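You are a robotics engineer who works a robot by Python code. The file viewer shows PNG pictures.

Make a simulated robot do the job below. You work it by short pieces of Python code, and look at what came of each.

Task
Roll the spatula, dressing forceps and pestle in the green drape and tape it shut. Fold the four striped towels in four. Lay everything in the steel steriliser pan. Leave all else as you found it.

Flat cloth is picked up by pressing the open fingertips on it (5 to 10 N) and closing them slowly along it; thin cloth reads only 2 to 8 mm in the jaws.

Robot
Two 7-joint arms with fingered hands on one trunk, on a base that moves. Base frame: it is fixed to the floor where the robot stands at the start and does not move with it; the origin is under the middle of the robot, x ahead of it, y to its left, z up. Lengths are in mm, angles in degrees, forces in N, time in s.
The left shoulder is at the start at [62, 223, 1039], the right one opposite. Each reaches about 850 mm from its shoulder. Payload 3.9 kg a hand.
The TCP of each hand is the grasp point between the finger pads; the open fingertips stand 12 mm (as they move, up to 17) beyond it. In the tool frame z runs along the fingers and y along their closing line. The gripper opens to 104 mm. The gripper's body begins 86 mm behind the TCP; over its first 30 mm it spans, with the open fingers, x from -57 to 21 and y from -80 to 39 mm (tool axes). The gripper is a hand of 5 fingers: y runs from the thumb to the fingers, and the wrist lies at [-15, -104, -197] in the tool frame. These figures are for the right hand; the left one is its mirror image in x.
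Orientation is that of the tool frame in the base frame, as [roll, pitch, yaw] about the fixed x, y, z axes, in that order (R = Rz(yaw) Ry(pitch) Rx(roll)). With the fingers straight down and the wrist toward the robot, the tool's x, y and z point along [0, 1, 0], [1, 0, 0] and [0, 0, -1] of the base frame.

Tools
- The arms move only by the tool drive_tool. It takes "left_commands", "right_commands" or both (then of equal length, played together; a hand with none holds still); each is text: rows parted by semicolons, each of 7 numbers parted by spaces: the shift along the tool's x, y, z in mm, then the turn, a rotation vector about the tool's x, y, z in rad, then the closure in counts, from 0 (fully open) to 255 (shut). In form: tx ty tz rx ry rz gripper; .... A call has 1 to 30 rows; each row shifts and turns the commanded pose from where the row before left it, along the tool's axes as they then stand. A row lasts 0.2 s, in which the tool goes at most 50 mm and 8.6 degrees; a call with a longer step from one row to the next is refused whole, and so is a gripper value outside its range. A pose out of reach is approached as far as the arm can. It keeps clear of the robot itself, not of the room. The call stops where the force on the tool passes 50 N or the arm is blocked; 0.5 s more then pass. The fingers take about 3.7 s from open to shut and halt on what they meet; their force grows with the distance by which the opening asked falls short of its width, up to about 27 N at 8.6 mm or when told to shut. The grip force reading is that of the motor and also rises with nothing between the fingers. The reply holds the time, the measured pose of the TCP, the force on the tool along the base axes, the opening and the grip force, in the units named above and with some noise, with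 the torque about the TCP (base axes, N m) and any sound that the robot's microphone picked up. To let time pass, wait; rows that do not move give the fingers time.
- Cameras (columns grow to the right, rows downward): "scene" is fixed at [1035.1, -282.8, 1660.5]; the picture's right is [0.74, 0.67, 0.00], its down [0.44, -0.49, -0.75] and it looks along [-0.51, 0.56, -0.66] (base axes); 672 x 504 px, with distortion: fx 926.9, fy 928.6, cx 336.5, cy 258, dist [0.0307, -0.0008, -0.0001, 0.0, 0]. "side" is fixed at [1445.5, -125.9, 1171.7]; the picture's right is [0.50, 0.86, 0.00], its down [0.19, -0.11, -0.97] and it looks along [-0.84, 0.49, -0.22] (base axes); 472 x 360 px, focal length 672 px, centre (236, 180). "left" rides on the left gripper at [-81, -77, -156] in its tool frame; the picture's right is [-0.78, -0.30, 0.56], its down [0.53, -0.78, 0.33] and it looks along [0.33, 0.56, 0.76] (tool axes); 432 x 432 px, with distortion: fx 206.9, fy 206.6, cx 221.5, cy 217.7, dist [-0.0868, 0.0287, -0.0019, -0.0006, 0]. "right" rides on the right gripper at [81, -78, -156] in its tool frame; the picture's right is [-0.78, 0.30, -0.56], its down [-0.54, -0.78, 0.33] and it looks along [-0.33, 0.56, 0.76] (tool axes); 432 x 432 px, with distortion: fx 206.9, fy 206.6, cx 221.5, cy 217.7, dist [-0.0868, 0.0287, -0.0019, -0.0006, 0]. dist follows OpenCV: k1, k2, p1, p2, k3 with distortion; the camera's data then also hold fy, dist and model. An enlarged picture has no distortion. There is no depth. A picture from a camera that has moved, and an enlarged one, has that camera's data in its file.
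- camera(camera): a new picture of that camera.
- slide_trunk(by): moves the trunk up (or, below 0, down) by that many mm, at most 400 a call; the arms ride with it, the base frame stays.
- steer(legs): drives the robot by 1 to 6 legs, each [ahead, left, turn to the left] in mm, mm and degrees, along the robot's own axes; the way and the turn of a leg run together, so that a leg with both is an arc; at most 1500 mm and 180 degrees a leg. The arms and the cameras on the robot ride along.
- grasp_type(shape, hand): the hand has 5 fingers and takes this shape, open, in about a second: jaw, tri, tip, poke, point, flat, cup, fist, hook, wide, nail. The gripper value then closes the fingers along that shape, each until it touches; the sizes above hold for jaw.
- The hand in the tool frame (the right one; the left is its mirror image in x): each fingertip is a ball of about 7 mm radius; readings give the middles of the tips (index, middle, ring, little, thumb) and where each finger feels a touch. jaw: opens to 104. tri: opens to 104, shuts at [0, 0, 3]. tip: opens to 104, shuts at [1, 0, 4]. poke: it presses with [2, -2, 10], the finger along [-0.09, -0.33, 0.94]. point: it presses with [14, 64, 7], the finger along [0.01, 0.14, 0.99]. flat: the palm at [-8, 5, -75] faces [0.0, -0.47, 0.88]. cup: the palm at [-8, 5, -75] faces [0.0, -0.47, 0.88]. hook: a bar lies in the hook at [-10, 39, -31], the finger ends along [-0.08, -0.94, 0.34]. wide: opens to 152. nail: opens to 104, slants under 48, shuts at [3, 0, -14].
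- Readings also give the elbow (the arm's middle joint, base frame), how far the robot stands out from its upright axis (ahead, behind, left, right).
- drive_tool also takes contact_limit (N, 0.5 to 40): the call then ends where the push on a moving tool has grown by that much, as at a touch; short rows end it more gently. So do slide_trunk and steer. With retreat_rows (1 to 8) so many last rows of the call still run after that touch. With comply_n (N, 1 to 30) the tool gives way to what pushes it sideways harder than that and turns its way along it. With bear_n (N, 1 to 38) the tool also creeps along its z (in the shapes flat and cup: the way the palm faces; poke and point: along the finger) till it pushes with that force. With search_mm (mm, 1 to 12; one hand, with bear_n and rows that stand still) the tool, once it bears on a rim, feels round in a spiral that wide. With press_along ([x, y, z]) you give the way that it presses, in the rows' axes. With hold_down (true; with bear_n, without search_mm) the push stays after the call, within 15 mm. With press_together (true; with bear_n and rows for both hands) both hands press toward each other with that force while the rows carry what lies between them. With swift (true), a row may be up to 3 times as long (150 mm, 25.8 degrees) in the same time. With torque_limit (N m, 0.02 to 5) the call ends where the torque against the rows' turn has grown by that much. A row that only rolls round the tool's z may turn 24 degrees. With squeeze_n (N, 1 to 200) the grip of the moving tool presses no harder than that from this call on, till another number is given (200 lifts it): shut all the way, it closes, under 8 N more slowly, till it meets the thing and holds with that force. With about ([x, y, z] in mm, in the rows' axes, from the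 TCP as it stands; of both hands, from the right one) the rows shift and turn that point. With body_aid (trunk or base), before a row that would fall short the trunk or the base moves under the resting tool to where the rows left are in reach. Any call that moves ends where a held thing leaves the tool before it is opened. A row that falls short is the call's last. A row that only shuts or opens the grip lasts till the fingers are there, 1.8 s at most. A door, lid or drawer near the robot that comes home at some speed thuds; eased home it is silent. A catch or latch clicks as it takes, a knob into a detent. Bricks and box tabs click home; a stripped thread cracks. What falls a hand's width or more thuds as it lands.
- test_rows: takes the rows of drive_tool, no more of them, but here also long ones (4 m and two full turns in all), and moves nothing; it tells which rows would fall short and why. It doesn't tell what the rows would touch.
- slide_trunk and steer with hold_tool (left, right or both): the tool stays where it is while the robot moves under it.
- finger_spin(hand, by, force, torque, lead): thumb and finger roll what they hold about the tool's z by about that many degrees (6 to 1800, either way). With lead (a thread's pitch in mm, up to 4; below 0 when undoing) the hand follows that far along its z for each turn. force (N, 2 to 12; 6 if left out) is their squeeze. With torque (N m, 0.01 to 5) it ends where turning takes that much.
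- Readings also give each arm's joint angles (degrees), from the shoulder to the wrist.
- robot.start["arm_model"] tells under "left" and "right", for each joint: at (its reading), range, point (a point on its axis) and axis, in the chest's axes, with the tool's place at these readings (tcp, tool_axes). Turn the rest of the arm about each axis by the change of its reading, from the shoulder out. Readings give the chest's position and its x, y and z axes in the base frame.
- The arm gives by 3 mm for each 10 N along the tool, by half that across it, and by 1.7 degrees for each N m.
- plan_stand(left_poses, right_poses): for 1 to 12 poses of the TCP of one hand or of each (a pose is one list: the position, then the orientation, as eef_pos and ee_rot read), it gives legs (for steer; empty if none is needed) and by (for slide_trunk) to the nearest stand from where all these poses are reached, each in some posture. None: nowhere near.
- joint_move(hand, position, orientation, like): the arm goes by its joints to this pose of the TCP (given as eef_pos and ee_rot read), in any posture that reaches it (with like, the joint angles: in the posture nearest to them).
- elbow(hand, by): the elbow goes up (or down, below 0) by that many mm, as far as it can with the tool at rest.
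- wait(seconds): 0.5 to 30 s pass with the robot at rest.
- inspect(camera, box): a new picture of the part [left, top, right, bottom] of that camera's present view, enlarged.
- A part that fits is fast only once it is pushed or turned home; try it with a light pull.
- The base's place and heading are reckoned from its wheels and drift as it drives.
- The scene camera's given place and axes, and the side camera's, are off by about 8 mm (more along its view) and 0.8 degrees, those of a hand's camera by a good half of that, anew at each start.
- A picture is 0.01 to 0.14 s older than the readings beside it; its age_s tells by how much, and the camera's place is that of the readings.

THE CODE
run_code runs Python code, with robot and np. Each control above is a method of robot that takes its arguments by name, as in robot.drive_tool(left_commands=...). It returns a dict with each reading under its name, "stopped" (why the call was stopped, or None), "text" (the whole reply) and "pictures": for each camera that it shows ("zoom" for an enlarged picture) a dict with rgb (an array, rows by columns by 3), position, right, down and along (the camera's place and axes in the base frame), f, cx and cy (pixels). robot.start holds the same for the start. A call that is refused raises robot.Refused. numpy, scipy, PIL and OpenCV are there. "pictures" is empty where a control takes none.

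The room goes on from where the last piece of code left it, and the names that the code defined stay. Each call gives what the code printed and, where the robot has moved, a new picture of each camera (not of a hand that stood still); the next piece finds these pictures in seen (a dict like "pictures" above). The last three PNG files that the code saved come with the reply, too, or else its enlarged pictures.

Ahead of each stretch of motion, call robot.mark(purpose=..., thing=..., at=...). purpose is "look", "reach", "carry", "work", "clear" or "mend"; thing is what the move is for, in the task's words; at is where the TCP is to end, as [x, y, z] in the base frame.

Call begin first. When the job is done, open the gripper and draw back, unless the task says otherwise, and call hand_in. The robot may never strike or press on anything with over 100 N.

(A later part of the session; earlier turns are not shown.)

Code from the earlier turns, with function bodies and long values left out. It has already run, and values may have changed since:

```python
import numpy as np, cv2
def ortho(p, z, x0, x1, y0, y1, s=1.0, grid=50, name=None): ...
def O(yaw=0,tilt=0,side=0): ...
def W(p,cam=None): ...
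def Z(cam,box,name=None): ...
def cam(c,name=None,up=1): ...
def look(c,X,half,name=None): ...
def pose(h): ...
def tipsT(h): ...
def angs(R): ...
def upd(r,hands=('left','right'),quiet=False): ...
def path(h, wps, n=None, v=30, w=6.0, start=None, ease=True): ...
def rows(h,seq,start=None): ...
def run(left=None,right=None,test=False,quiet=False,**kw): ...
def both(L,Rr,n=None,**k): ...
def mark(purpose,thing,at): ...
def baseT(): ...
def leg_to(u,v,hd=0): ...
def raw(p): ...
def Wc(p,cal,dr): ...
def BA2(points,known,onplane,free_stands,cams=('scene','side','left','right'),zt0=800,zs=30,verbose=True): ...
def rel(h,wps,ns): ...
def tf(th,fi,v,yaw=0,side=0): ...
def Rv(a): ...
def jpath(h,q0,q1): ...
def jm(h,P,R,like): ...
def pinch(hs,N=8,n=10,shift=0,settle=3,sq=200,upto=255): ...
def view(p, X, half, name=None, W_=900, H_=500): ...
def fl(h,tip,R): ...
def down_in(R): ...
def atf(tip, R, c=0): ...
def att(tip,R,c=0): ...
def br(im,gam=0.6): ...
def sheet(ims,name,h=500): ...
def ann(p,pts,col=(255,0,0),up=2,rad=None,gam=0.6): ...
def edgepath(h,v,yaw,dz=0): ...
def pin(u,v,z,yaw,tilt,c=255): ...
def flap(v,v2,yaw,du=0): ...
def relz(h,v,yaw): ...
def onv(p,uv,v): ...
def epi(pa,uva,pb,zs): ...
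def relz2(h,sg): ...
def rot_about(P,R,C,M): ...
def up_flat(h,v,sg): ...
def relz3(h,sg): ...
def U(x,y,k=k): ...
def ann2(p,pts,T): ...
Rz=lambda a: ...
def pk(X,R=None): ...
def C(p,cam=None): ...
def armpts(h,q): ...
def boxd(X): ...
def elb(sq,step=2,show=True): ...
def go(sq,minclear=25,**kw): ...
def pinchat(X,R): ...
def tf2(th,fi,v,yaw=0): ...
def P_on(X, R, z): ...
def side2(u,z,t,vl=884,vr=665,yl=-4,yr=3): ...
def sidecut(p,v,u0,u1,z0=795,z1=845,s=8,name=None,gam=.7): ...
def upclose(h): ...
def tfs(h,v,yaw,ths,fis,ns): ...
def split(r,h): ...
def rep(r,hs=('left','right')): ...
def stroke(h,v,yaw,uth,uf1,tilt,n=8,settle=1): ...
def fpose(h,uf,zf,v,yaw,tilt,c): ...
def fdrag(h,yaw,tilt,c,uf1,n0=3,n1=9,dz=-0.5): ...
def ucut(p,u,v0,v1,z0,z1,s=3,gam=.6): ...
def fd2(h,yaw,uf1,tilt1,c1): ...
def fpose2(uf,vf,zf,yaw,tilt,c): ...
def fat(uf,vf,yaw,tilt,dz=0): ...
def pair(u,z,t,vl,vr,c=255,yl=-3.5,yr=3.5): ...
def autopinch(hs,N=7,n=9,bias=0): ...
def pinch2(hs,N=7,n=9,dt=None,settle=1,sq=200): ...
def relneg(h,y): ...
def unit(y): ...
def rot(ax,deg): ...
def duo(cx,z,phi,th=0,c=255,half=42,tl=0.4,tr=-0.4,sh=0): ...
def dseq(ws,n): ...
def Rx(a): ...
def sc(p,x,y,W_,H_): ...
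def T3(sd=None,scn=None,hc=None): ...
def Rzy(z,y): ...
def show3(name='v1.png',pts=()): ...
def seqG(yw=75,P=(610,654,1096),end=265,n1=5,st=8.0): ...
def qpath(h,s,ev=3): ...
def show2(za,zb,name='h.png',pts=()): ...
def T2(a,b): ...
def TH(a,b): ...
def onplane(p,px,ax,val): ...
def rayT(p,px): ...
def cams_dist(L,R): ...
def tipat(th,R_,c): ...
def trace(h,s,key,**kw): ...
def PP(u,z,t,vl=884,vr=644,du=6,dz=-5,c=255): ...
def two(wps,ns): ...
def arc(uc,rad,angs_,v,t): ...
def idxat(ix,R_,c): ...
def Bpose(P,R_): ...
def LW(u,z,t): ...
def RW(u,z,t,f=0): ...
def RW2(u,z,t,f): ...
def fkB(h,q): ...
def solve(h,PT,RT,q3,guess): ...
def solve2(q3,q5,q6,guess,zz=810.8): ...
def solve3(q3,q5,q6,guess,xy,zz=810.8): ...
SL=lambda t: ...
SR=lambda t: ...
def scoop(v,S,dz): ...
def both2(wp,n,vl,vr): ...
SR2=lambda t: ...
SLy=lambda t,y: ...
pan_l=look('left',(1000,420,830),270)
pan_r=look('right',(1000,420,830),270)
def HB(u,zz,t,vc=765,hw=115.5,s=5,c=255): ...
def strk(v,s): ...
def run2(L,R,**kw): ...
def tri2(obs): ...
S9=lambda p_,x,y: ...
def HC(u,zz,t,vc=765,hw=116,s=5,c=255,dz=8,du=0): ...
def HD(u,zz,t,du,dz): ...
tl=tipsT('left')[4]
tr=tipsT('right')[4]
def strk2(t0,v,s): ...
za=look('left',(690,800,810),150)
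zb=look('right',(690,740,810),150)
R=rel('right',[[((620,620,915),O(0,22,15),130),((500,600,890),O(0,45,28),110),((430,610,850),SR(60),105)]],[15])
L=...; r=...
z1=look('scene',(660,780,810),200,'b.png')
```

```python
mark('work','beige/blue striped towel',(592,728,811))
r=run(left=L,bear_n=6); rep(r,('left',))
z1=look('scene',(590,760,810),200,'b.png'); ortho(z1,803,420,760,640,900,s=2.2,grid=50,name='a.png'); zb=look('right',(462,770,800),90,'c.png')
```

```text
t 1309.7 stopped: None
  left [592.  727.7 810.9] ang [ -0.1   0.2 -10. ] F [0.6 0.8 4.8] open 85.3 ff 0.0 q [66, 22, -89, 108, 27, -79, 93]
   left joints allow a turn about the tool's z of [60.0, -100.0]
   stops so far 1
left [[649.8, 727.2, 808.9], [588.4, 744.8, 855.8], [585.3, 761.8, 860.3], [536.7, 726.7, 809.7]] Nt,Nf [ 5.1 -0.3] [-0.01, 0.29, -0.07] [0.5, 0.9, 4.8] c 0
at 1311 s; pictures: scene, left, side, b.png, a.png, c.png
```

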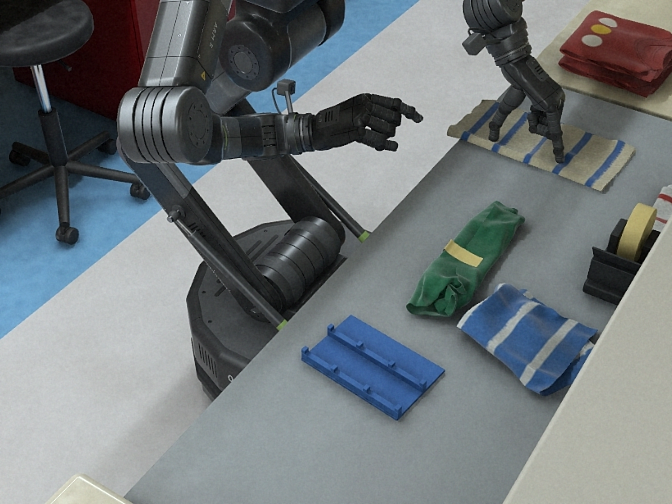

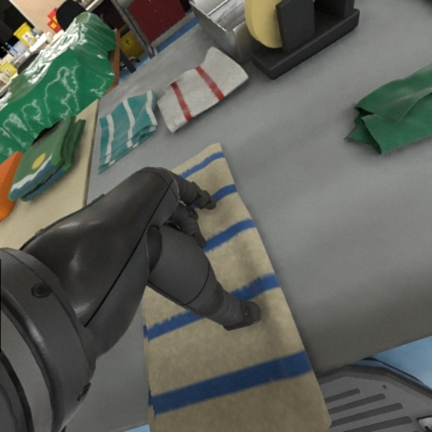

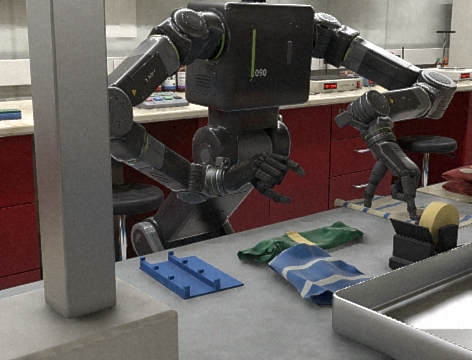

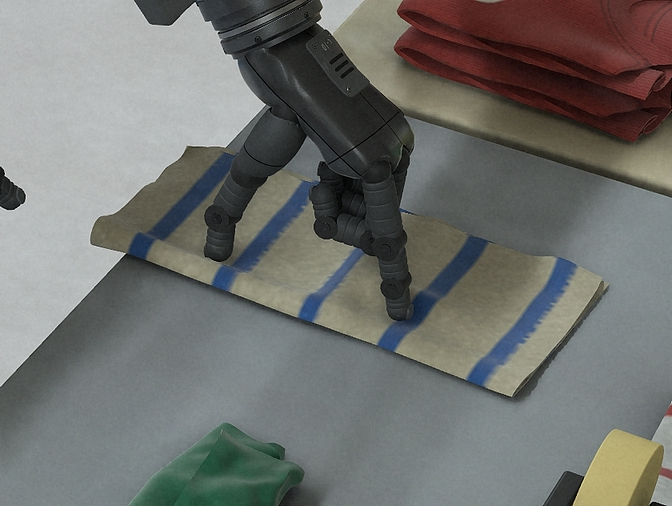

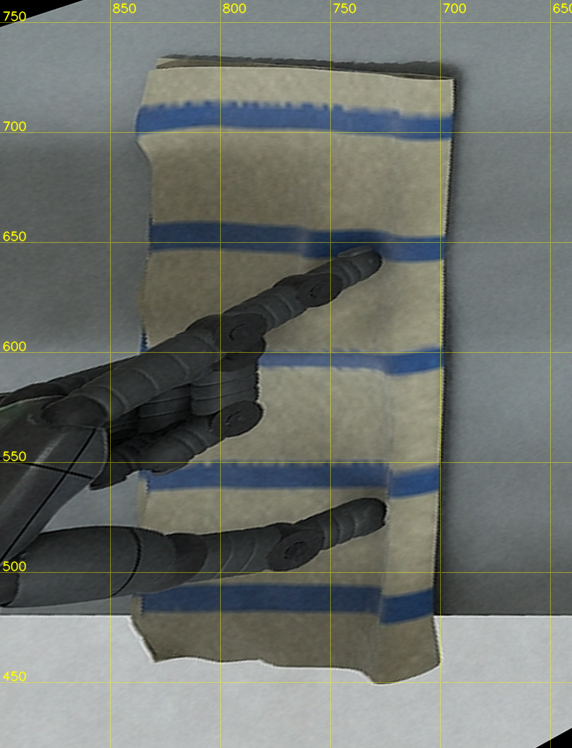

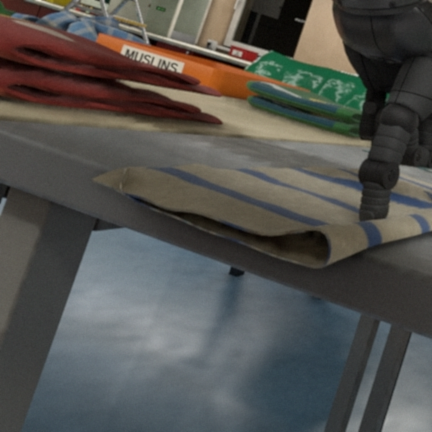

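```python
vL,vR=811,728
L=rel('left',[[((588,730,840),O(0,3,-14),10),((525,765,872),O(0,22,-24),55),((445,800,862),SL(48),95),((422,809,828),SL(66),110),tipat((436,vL,774),SL(72),115),tipat((470,vL,776),SL(72),115)],[tipat((471,vL,790),SL(68),155),tipat((471.5,vL,800),SL(64),195)]],[20,6])
R=rel('right',[[((425,630,845),SR(62),105),((415,680,825),SR(68),110),tipat((430,vR,774),SR(72),115),tipat((470,vR,776),SR(72),115)],[tipat((471,vR,790),SR(68),155),tipat((471.5,vR,800),SR(64),195)]],[20,6])
print(cams_dist(L,R))
mark('reach','beige/blue striped towel',(474,vR,810))
r=go({'left':L,'right':R},minclear=25)
if r: rep(r)
z1=look('scene',(470,770,805),90,'b.png'); za=look('left',(462,790,805),60); zb=look('right',(462,750,805),60); show2(za,zb)
```

```text
114.0
left arm clearance 117 at row 4 [ 333. 1106.  907.] | end elbow [ 217. 1195.  923.] q [  14.   47.  -81.  113. -102.  -61.  139.] ikerr 0.0
right arm clearance 137 at row 20 [294. 609. 764.] | end elbow [217. 331. 892.] q [  13.   39.  -80.  111. -100.  -58.  132.] ikerr 0.0
t 1318.5 stopped: None
  left [477.3 812.2 815.3] ang [  0.3  64.2 -32.2] F [0.3 0.1 0.7] open 24.8 ff 0.1 q [39, 44, -112, 112, -90, -80, 136]
  right [478.5 727.1 818.4] ang [ 0.3 64.2 31.4] F [1.2 2.  1.8] open 23.7 ff 0.1 q [42, 36, -115, 111, -85, -83, 131]
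   left joints allow a turn about the tool's z of [110.0, -180.0]
   right joints allow a turn about the tool's z of [170.0, -270.0]
   stops so far 1
left [[488.9, 810.4, 831.0], [444.0, 844.9, 827.5], [444.6, 862.3, 823.7], [471.1, 809.9, 796.6]] Nt,Nf [-15.5  16.2] [0.06, 0.09, -0.02] [0.3, 0.1, 0.7] c 195
right [[489.4, 729.1, 834.3], [445.4, 694.9, 830.3], [444.7, 676.5, 827.4], [471.6, 728.4, 799.8]] Nt,Nf [-47.8  49.6] [-0.16, 0.2, -0.21] [0.9, 2.2, 1.8] c 195
at 1319 s; pictures: scene, right, left, side, b.png, h.png
```

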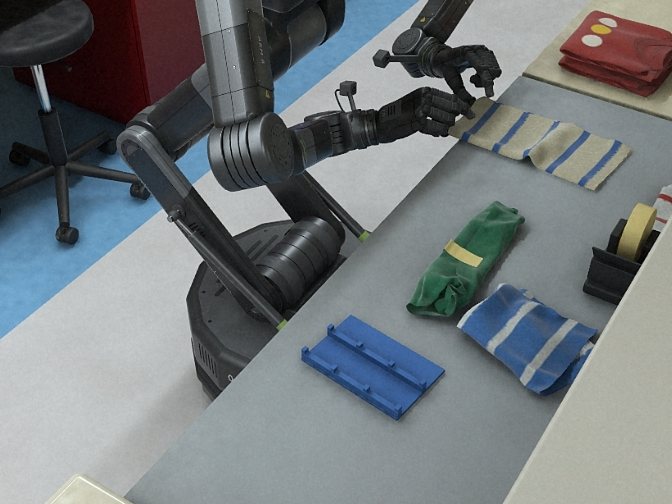

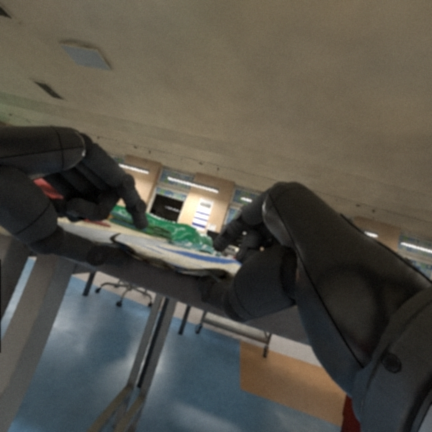

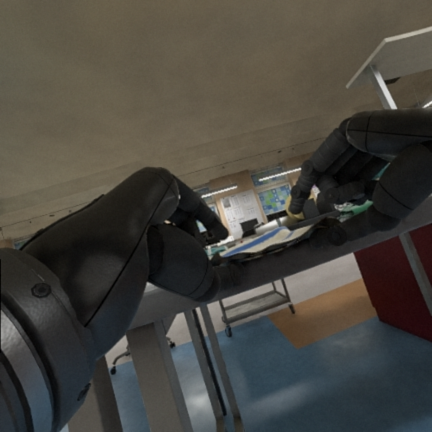

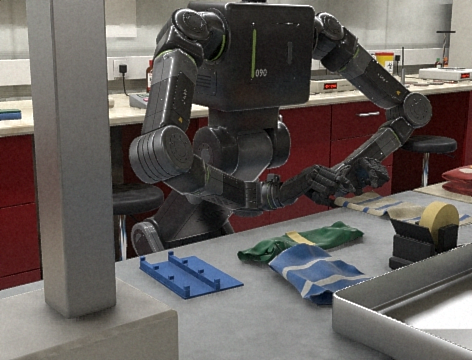

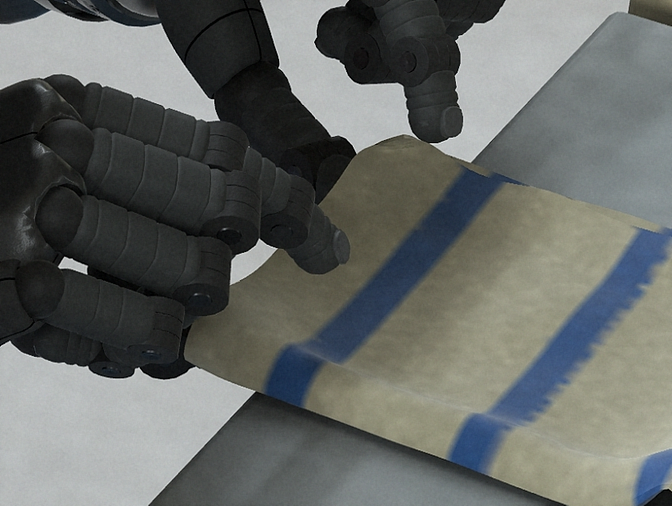

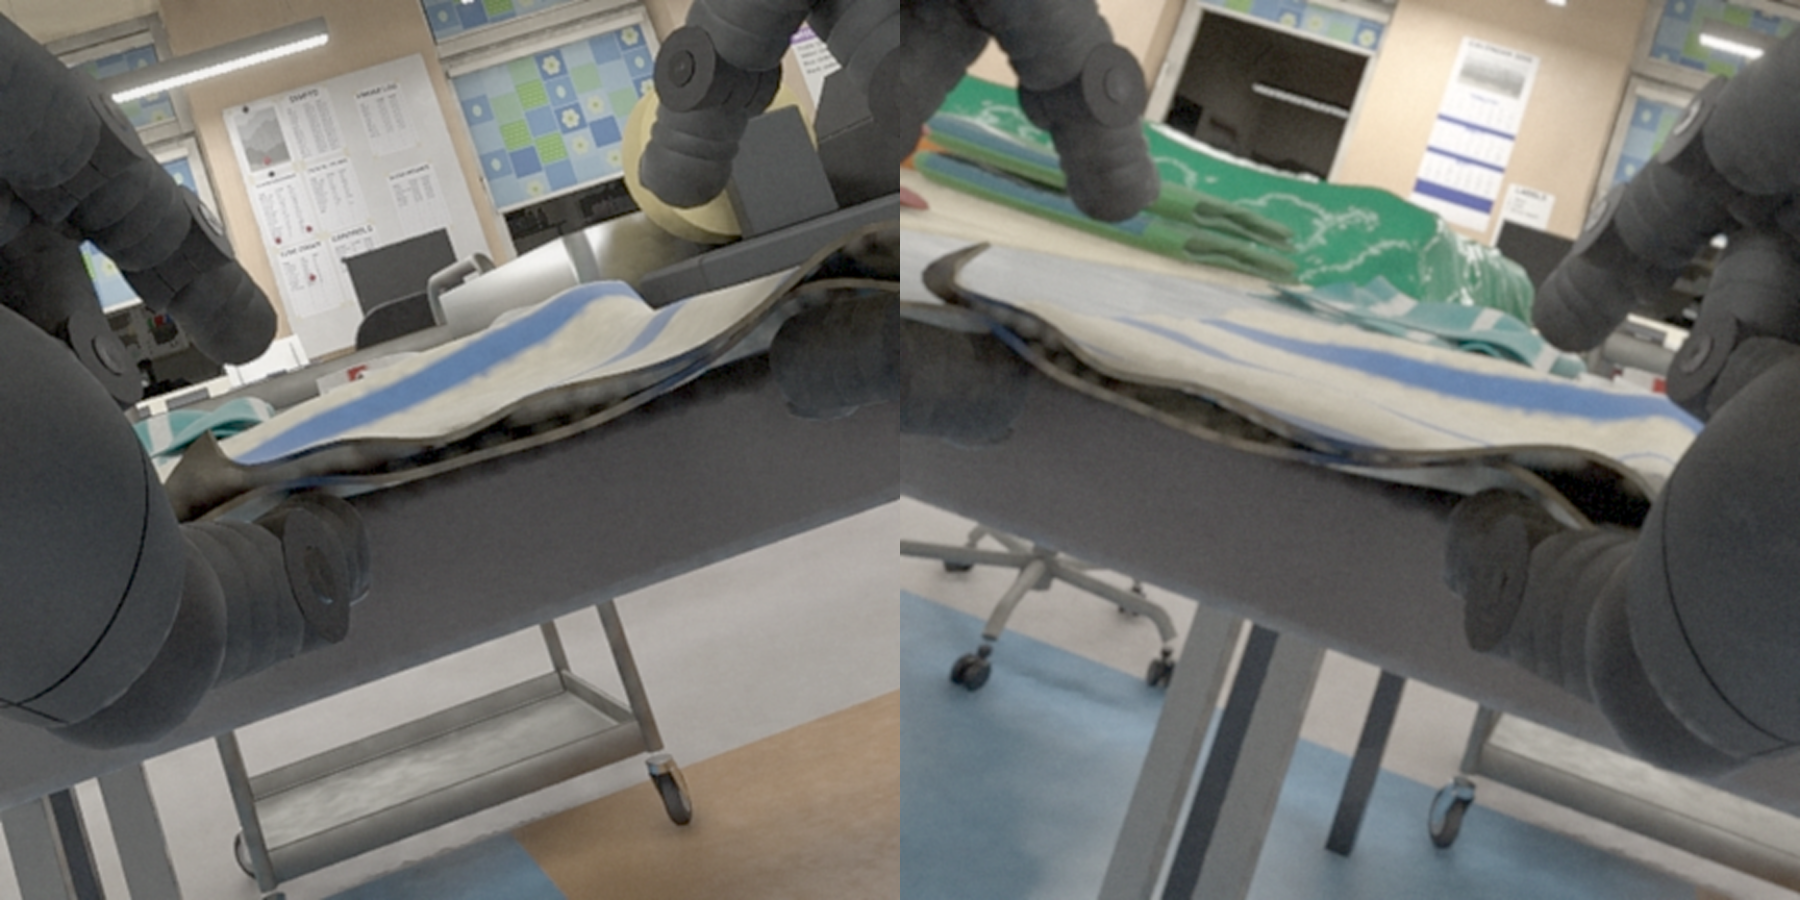

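```python
L=rel('left',[[tipat((472.5,vL,803),SL(61),232)],tipat((472.5,vL,804),SL(60),255)],[4,1]); R=rel('right',[[tipat((472.5,vR,803),SR(61),232)],tipat((472.5,vR,804),SR(60),255)],[4,1])
L+= [L[-1]]*3; R+=[R[-1]]*3
mark('work','beige/blue striped towel',(560,vR,899))
r=run(left=L,right=R,squeeze_n=10)
L,R=both2([(472,852,48,255),(502,888,28,255)],9,vL,vR)
r=run(left=L,right=R)
z1=look('scene',(580,760,835),170,'b.png'); za=look('left',(500,790,880),65); zb=look('right',(500,750,880),65); show2(za,zb)
```

```text
t 1320.7 stopped: None
  left [473.2 812.6 811. ] ang [  0.1  59.8 -32. ] F [0.6 0.1 0.6] open 0.0 ff 10.2 q [38, 45, -111, 115, -87, -78, 136]
  right [473.6 726.4 811.4] ang [ 0.1 59.8 32. ] F [1.2 1.9 1.9] open 0.0 ff 9.8 q [42, 37, -115, 113, -82, -81, 131]
   left_mean force [0.62, 0.29, 0.56]
   right_mean force [0.86, 2.24, 1.96]
   left joints allow a turn about the tool's z of [270.0, -180.0]
   right joints allow a turn about the tool's z of [170.0, -270.0]
   stops so far 1
t 1323.1 stopped: None
  left [502.5 810.5 887.8] ang [ -0.1  27.9 -31.7] F [ 0.2 -0.4  0.5] open 0.0 ff 10.0 q [57, 54, -101, 142, -28, -65, 118]
  right [502.1 728.  888.3] ang [-0.1 28.2 32.3] F [0.6 1.4 1.3] open 0.0 ff 9.3 q [57, 44, -101, 140, -26, -72, 117]
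   left joints allow a turn about the tool's z of [60.0, -80.0]
   right joints allow a turn about the tool's z of [60.0, -330.0]
   stops so far 1
at 1323 s; pictures: scene, right, left, side, b.png, h.png
```

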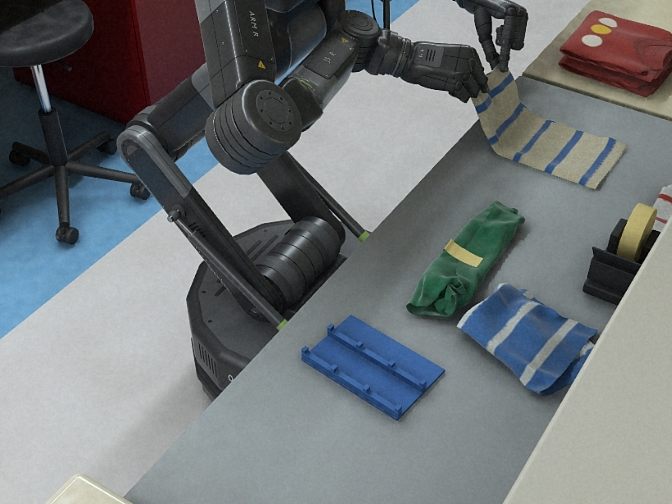

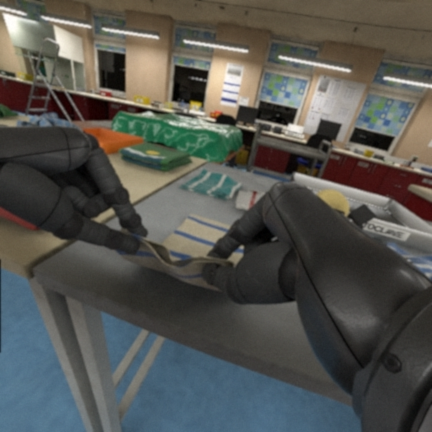

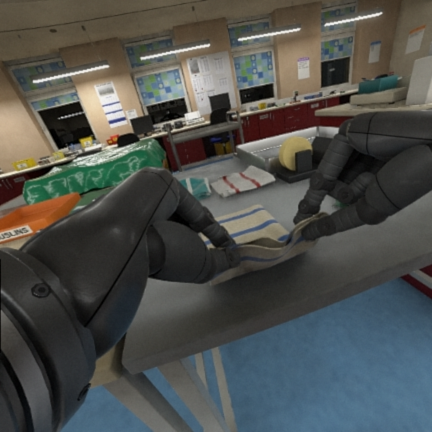

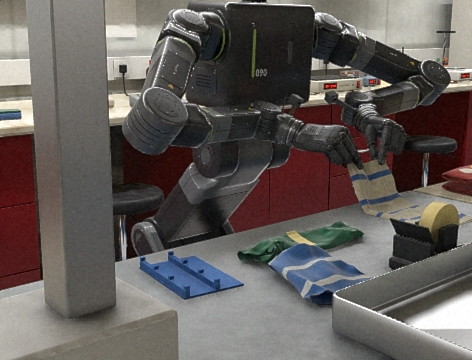

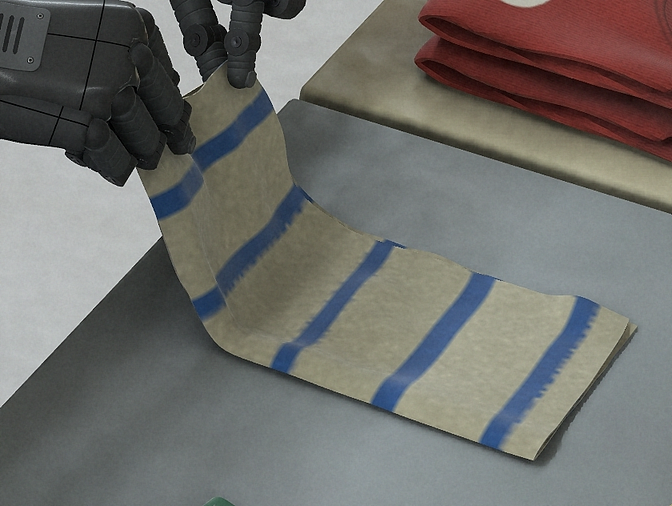

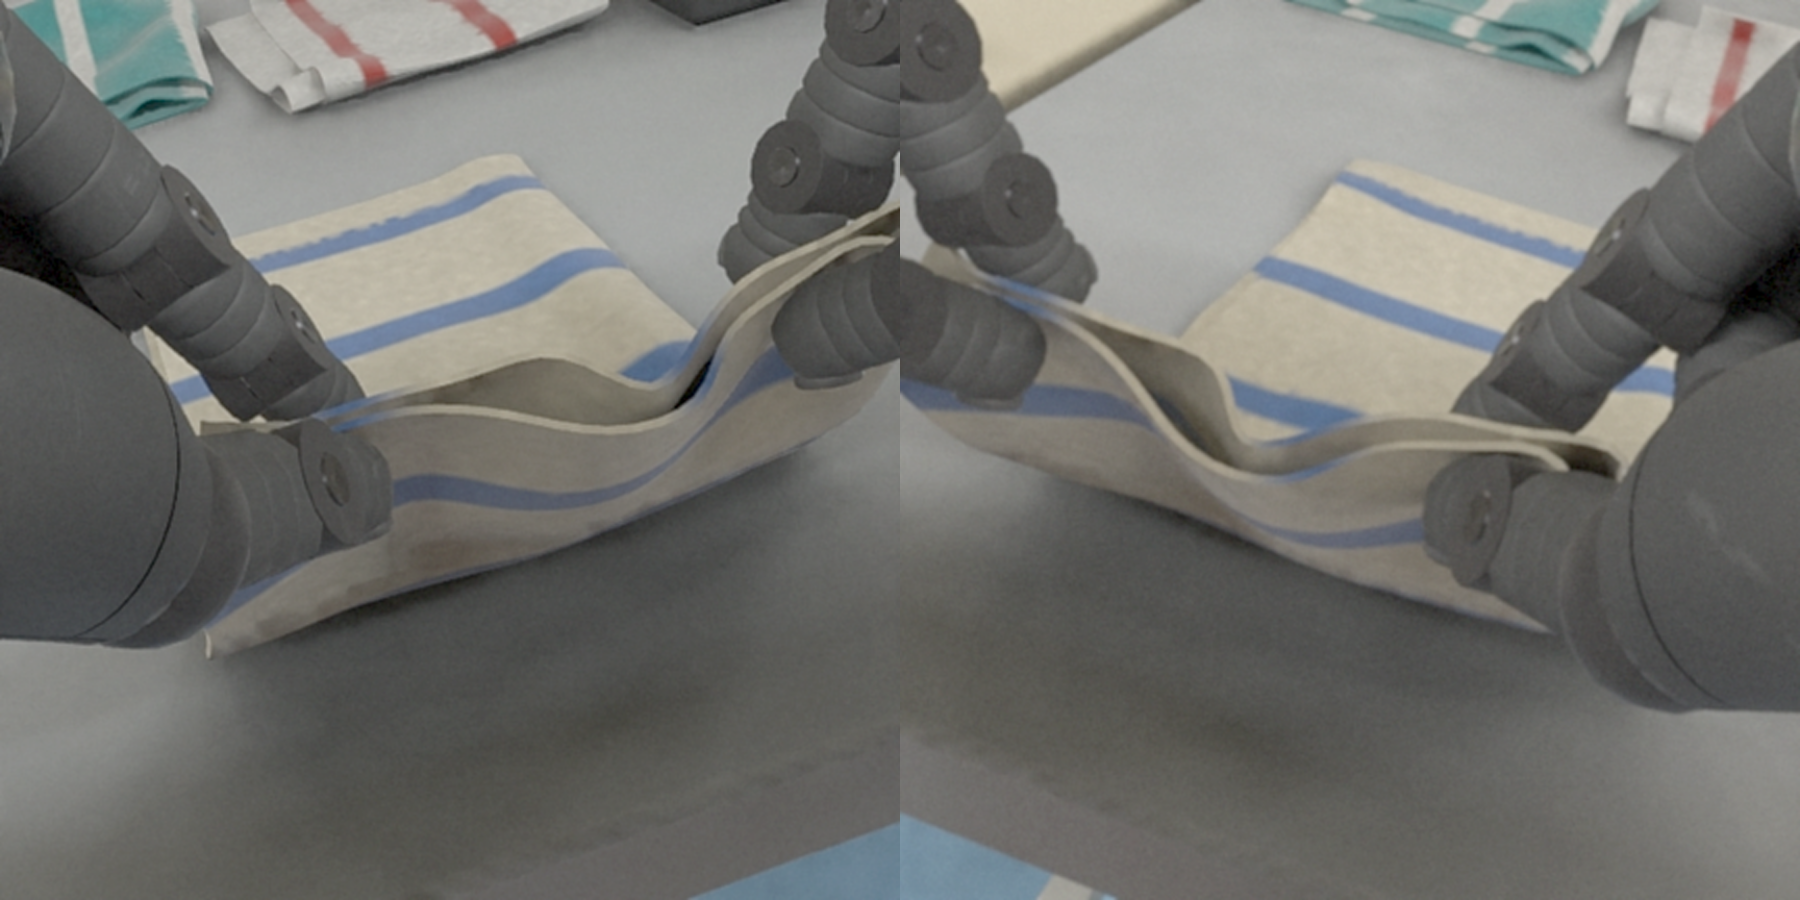

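```python
ortho(z1,804,500,760,640,900,s=2.6,grid=50,name='a.png')
```

```text
at 1323 s; pictures: a.png
```

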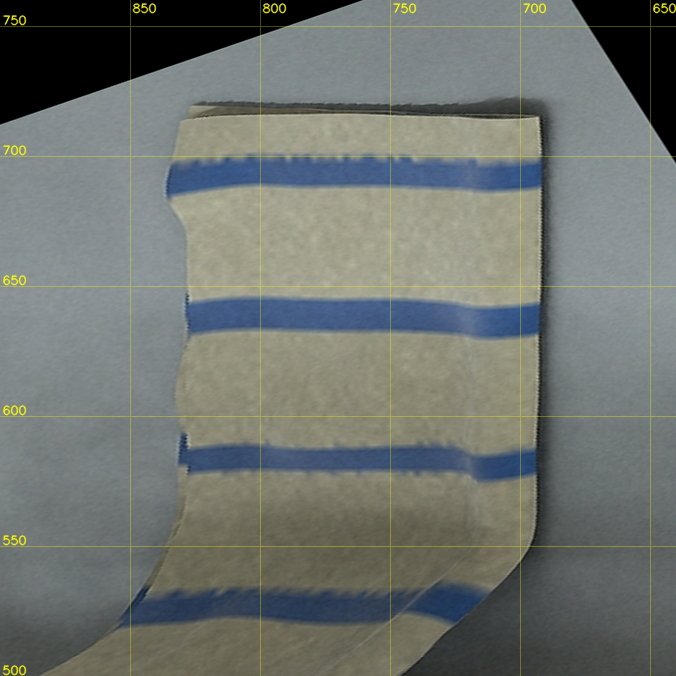

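```python
L=rel('left',[[((560,808,901),SL(4),255),((607,806,886),SL(-14),255),((650,804,863),SL(-27),255),((680,804,842),SL(-35),255),((699,804,830),SL(-39),255)]],[19])
R=rel('right',[[((560,723,901),SR(4),255),((607,720,886),SR(-14),255),((650,718,863),SR(-27),255),((680,718,842),SR(-35),255),((699,718,830),SR(-39),255)]],[19])
print(cams_dist(L,R))
mark('work','beige/blue striped towel',(699,718,830))
r=go({'left':L,'right':R},minclear=15)
z1=look('scene',(650,760,820),130,'b.png'); za=look('left',(660,760,815),110); zb=look('right',(660,760,815),110); show2(za,zb)
```

```text
111.0
left arm clearance 169 at row 18 [ 718.  921. 1019.] | end elbow [ 458. 1075. 1044.] q [ 71.  22. -72.  59.  88. -71.  50.] ikerr 0.0
right arm clearance 144 at row 4 [308. 343. 919.] | end elbow [ 464.  438. 1043.] q [ 72.  18. -73.  57.  87. -71.  52.] ikerr 0.0
t 1328.1 stopped: None
  left [699.  803.5 830.8] ang [  0.3 -38.7 -31.8] F [ 0.6 -0.1  0.7] open 0.0 ff 9.8 q [81, 24, -93, 61, 104, -61, 51]
  right [698.5 718.2 828.1] ang [ -0.2 -39.   31.8] F [ 0.7 -0.2  1.7] open 0.0 ff 9.8 q [79, 20, -90, 59, 101, -62, 52]
   left joints allow a turn about the tool's z of [70.0, -50.0]
   right joints allow a turn about the tool's z of [50.0, -70.0]
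   stops so far 1
at 1328 s; pictures: scene, right, left, side, b.png, h.png
```

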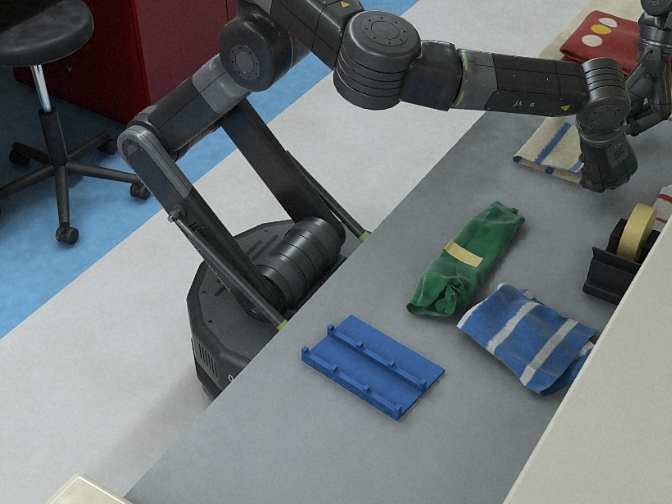

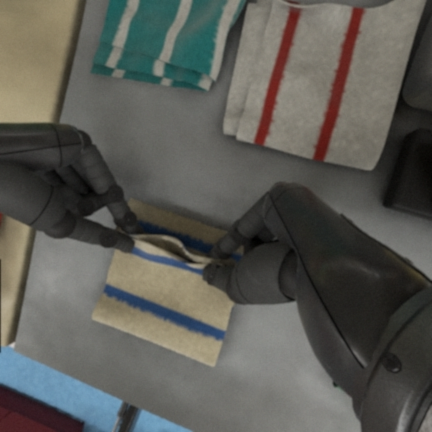

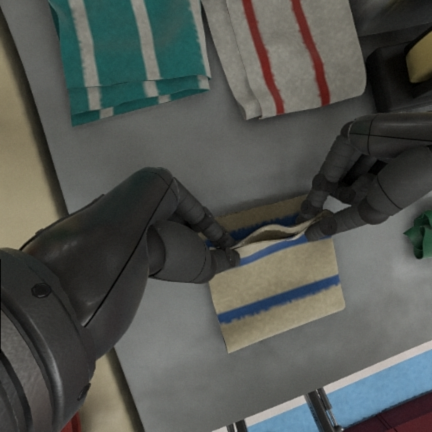

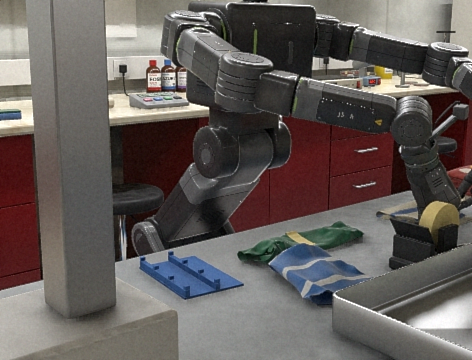

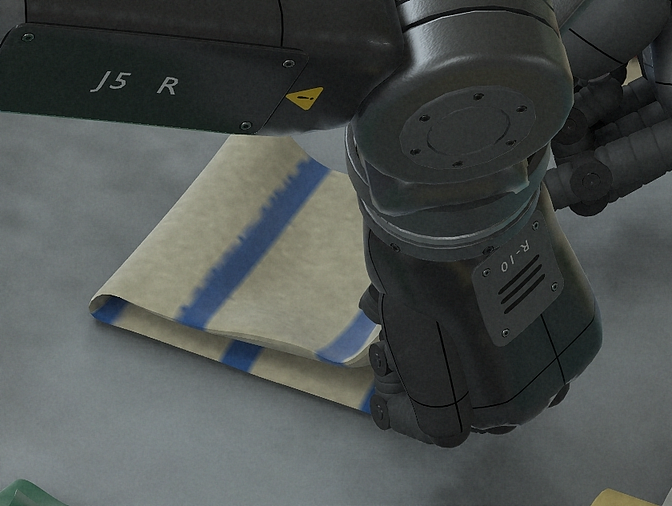

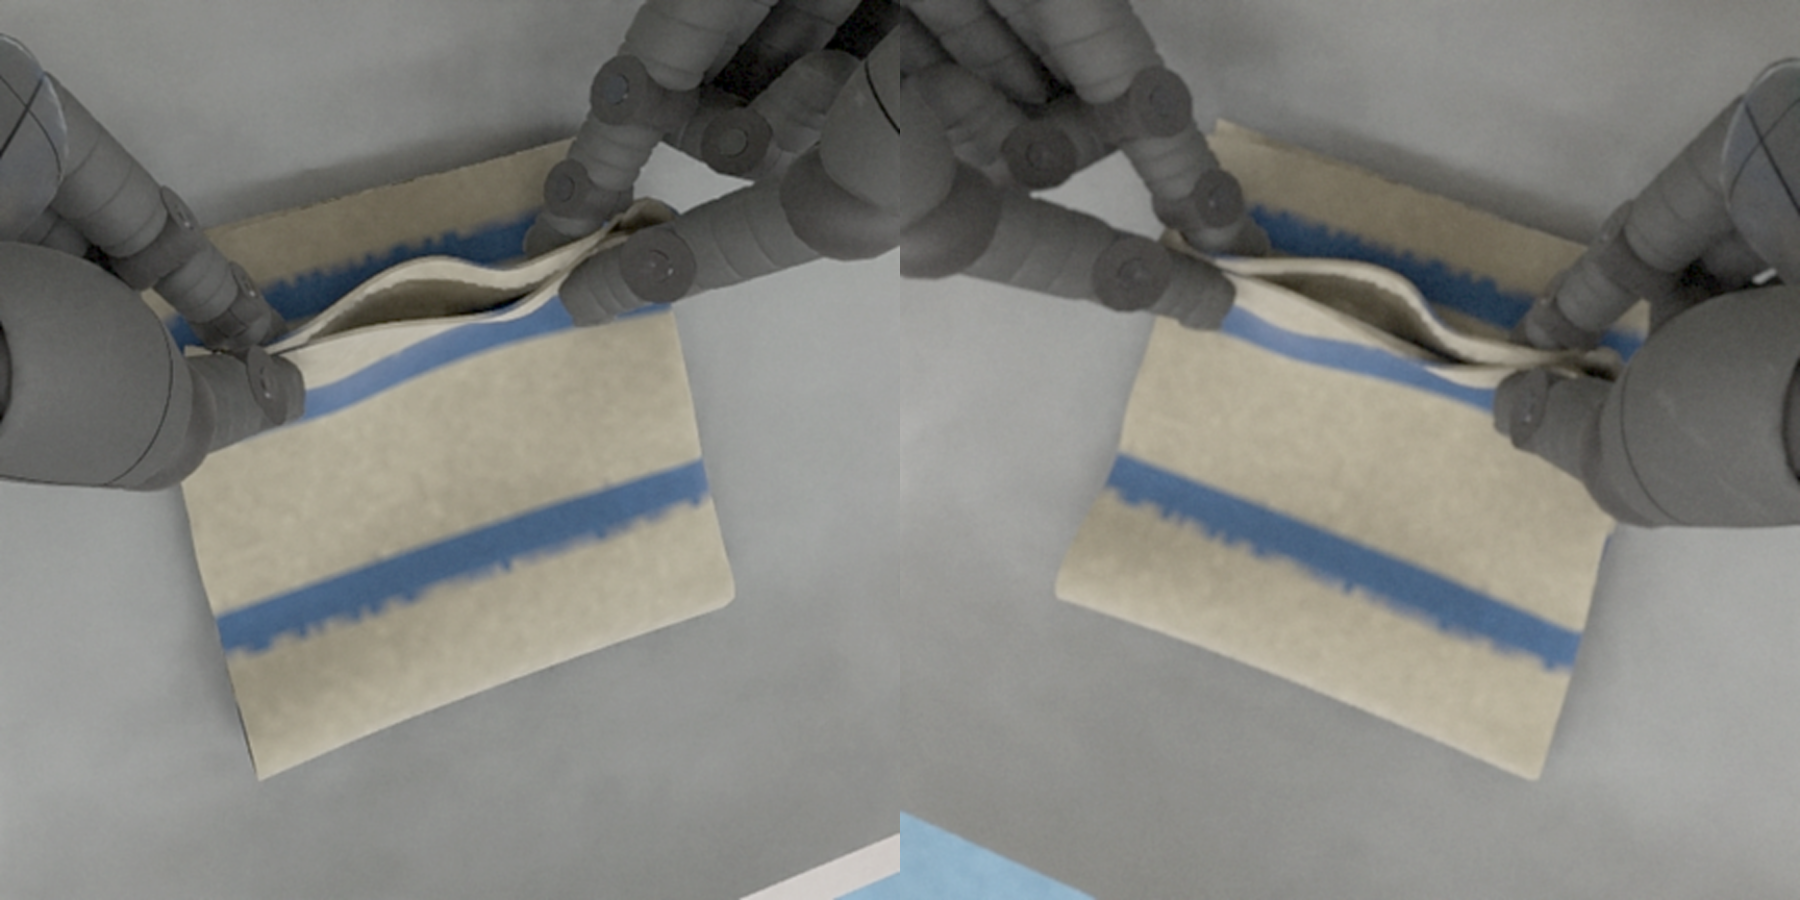

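```python
tl=tipsT('left')[4]; tr=tipsT('right')[4]; print(tl,tr)
def strk3(t0,v,S): return [[tipat((t0[0]+3,v,t0[2]-2),S(-33),255)],[tipat((t0[0]+5,v,t0[2]-3),S(-22),215),tipat((706,v,823),S(-6),200),tipat((709,v,818),S(4),195)],tipat((709,v,818),S(4),195),[tipat((707,v,842),S(6),190),tipat((680,v,900),S(10),160)]]
L=rel('left',strk3(tl,801,SL),[3,8,2,8]); R=rel('right',strk3(tr,720,SR),[3,8,2,8])
print(cams_dist(L,R)); print(robot.test_rows(left_commands=rows('left',L),right_commands=rows('right',R))['text'][:150])
mark('clear','beige/blue striped towel',tuple(R[-1][0]))
r=run2(L,R)
z1=look('scene',(655,760,815),130,'b.png'); za=look('left',(655,760,810),110); zb=look('right',(655,760,810),110); show2(za,zb)
```

```text
[691.  800.6 834.1] [688.3 719.3 830.9]
112.0
every row is in reach
left fingertips at the last pose, as now bent (base frame): [[570.0, 895.0, 905.0], [548.0, 936.0, 951.0], [544.0, 953.0, 948.0]
t 1332.7 stopped: None
  left [705.9 803.2 907.1] ang [ -0.3   9.6 -32. ] F [ 0.7 -0.1  0.2] open 39.9 ff 0.0 q [81, 42, -93, 103, 35, -38, 94]
  right [705.7 717.9 907. ] ang [ 0.   9.6 32. ] F [0.4 0.4 1.4] open 36.8 ff 0.1 q [79, 38, -90, 102, 34, -42, 95]
   left joints allow a turn about the tool's z of [360.0, -140.0]
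   right joints allow a turn about the tool's z of [140.0, -360.0]
   stops so far 1
at 1333 s; pictures: scene, right, left, side, b.png, h.png
```

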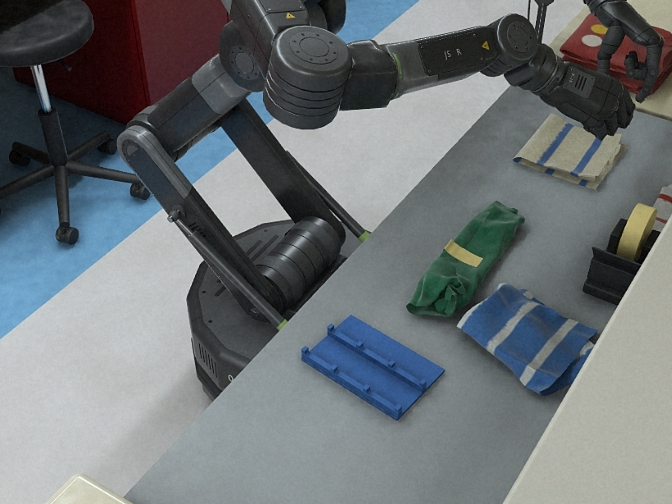

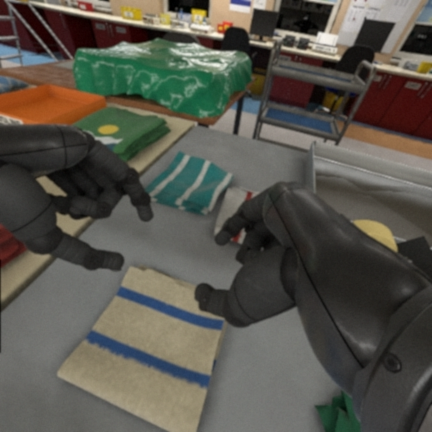

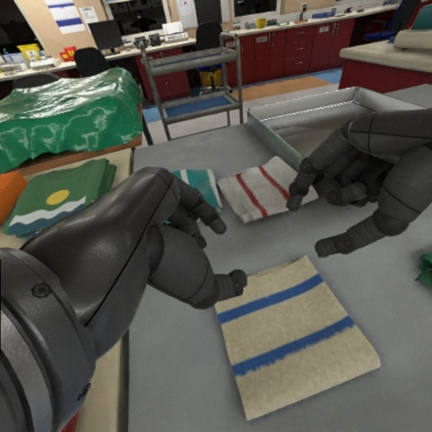

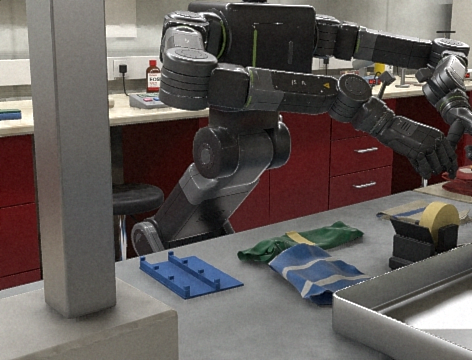

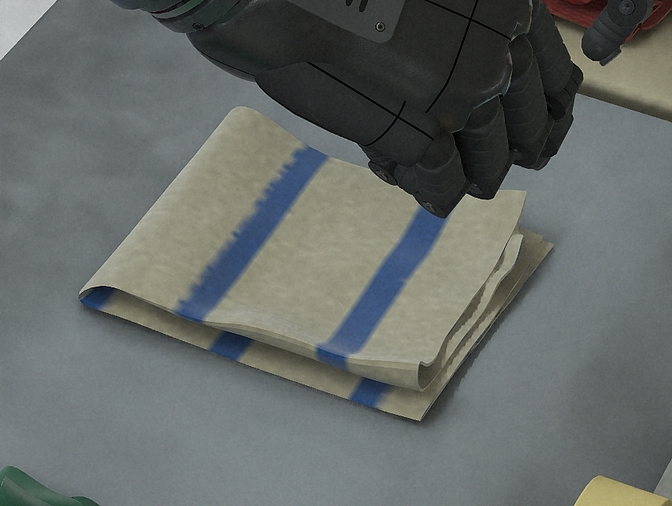

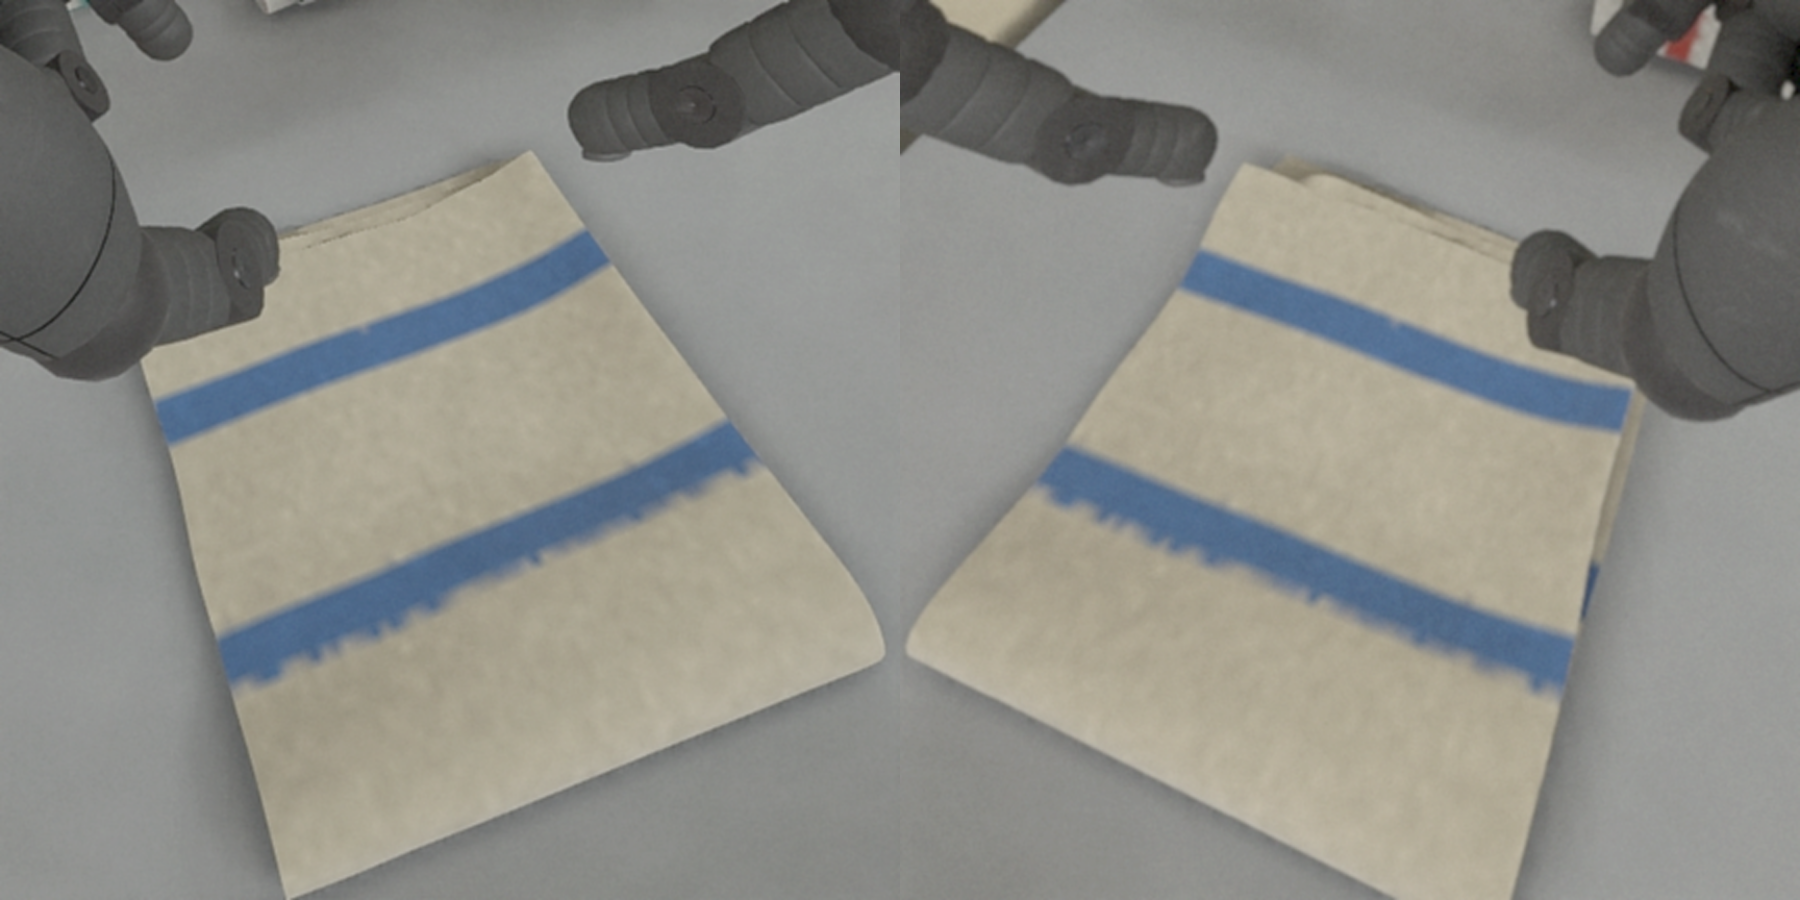

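```python
za,zb=pan_l,pan_r; show2(za,zb); z2=look('side',(1000,450,830),200,'c.png')
```

```text
at 1333 s; pictures: h.png, c.png
```

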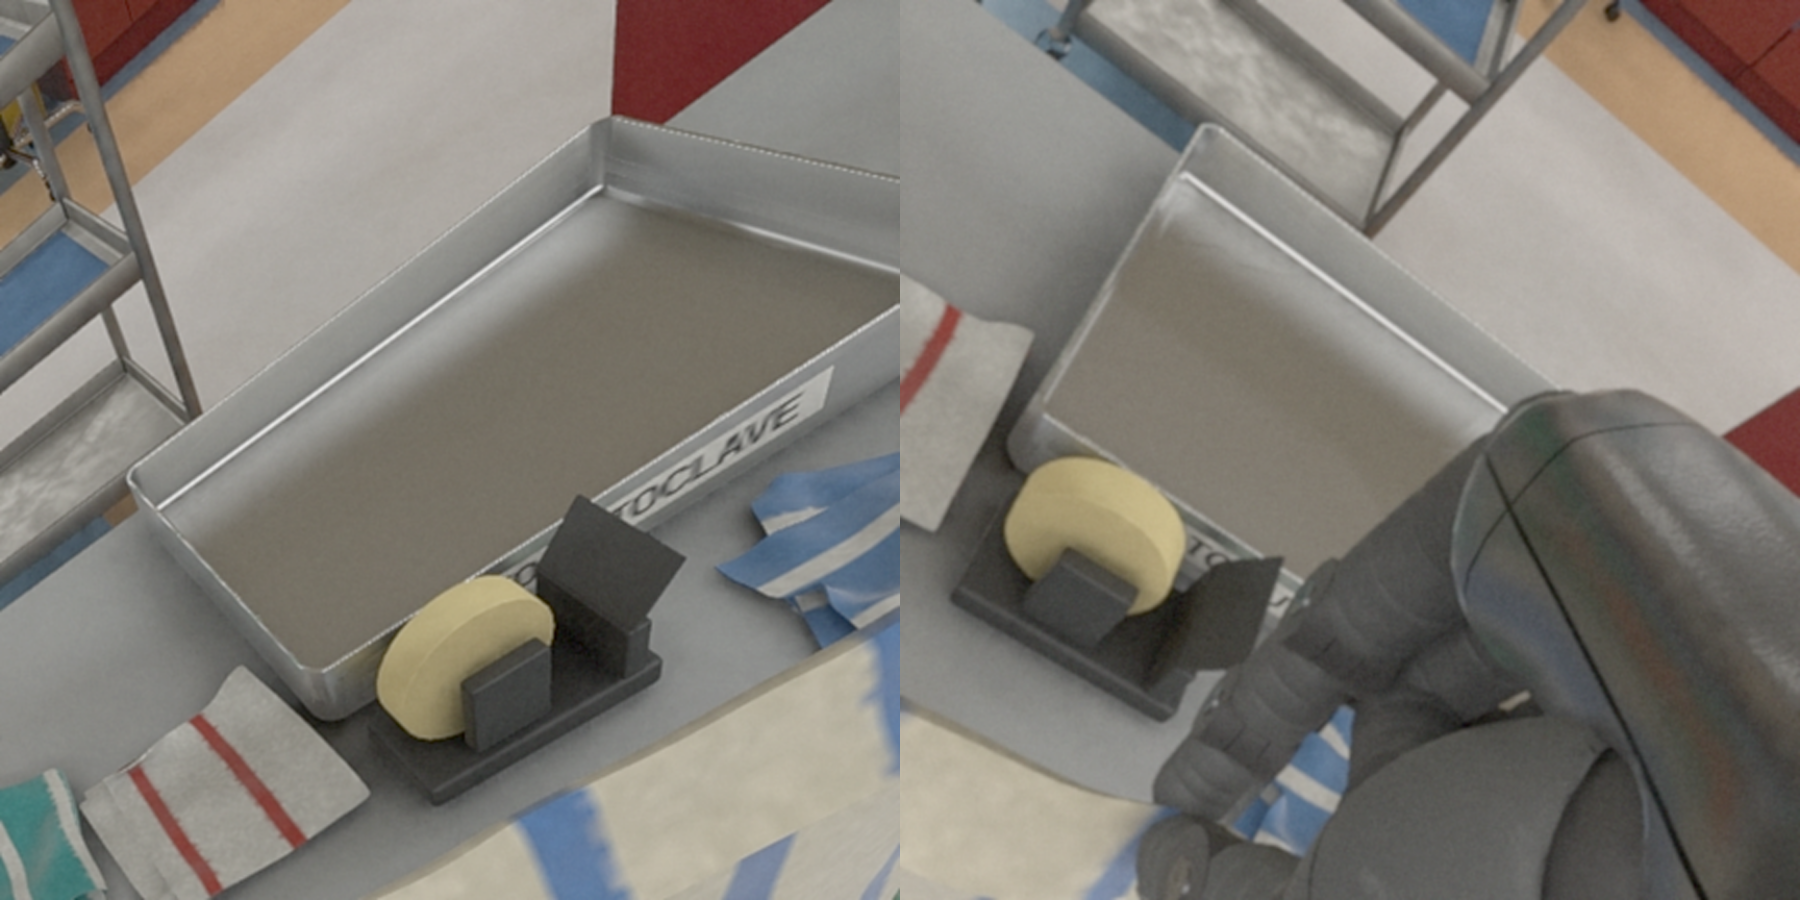

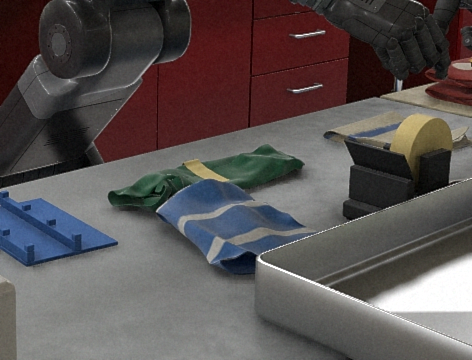

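```python
T2((129,478),(1205,124)); T2((318,671),(1038,412)); T2((158,511),(1181,174)); T2((580,495),(1283,557)); T2((685,557),(1257,662)); T2((437,805),(952,600)); T2((661,680),(1165,722))
for nm,xy,zz_ in (('far right rim',(608,117),862),('far right floor',(603,187),803),('near rim',(898,305),862),('right rim',(898,178),862)): print(nm,np.round(onplane(za,sc(za,*xy,900,900),2,zz_)))
print(np.round(onplane(z2,(258,256),2,862)))
ortho(za,862,820,1220,200,660,s=2,grid=50,name='a.png')
```

```text
[1170.5  592.   851.2] [1.3 1.3]
[873.8 595.8 857.4] [1.1 1.1]
[1134.1  588.9  834.7] [0.8 0.8]
[847.5 463.  890.1] [0. 0.]
[789.7 456.4 880.6] [1.9 1.9]
[785.4 585.1 808.2] [0.2 0.2]
[785.  462.9 804.6] [1.1 1.1]
far right rim [1145.  231.  862.]
far right floor [1171.  213.  803.]
near rim [863. 297. 862.]
right rim [937. 234. 862.]
[894. 215. 862.]
at 1333 s; pictures: a.png
```

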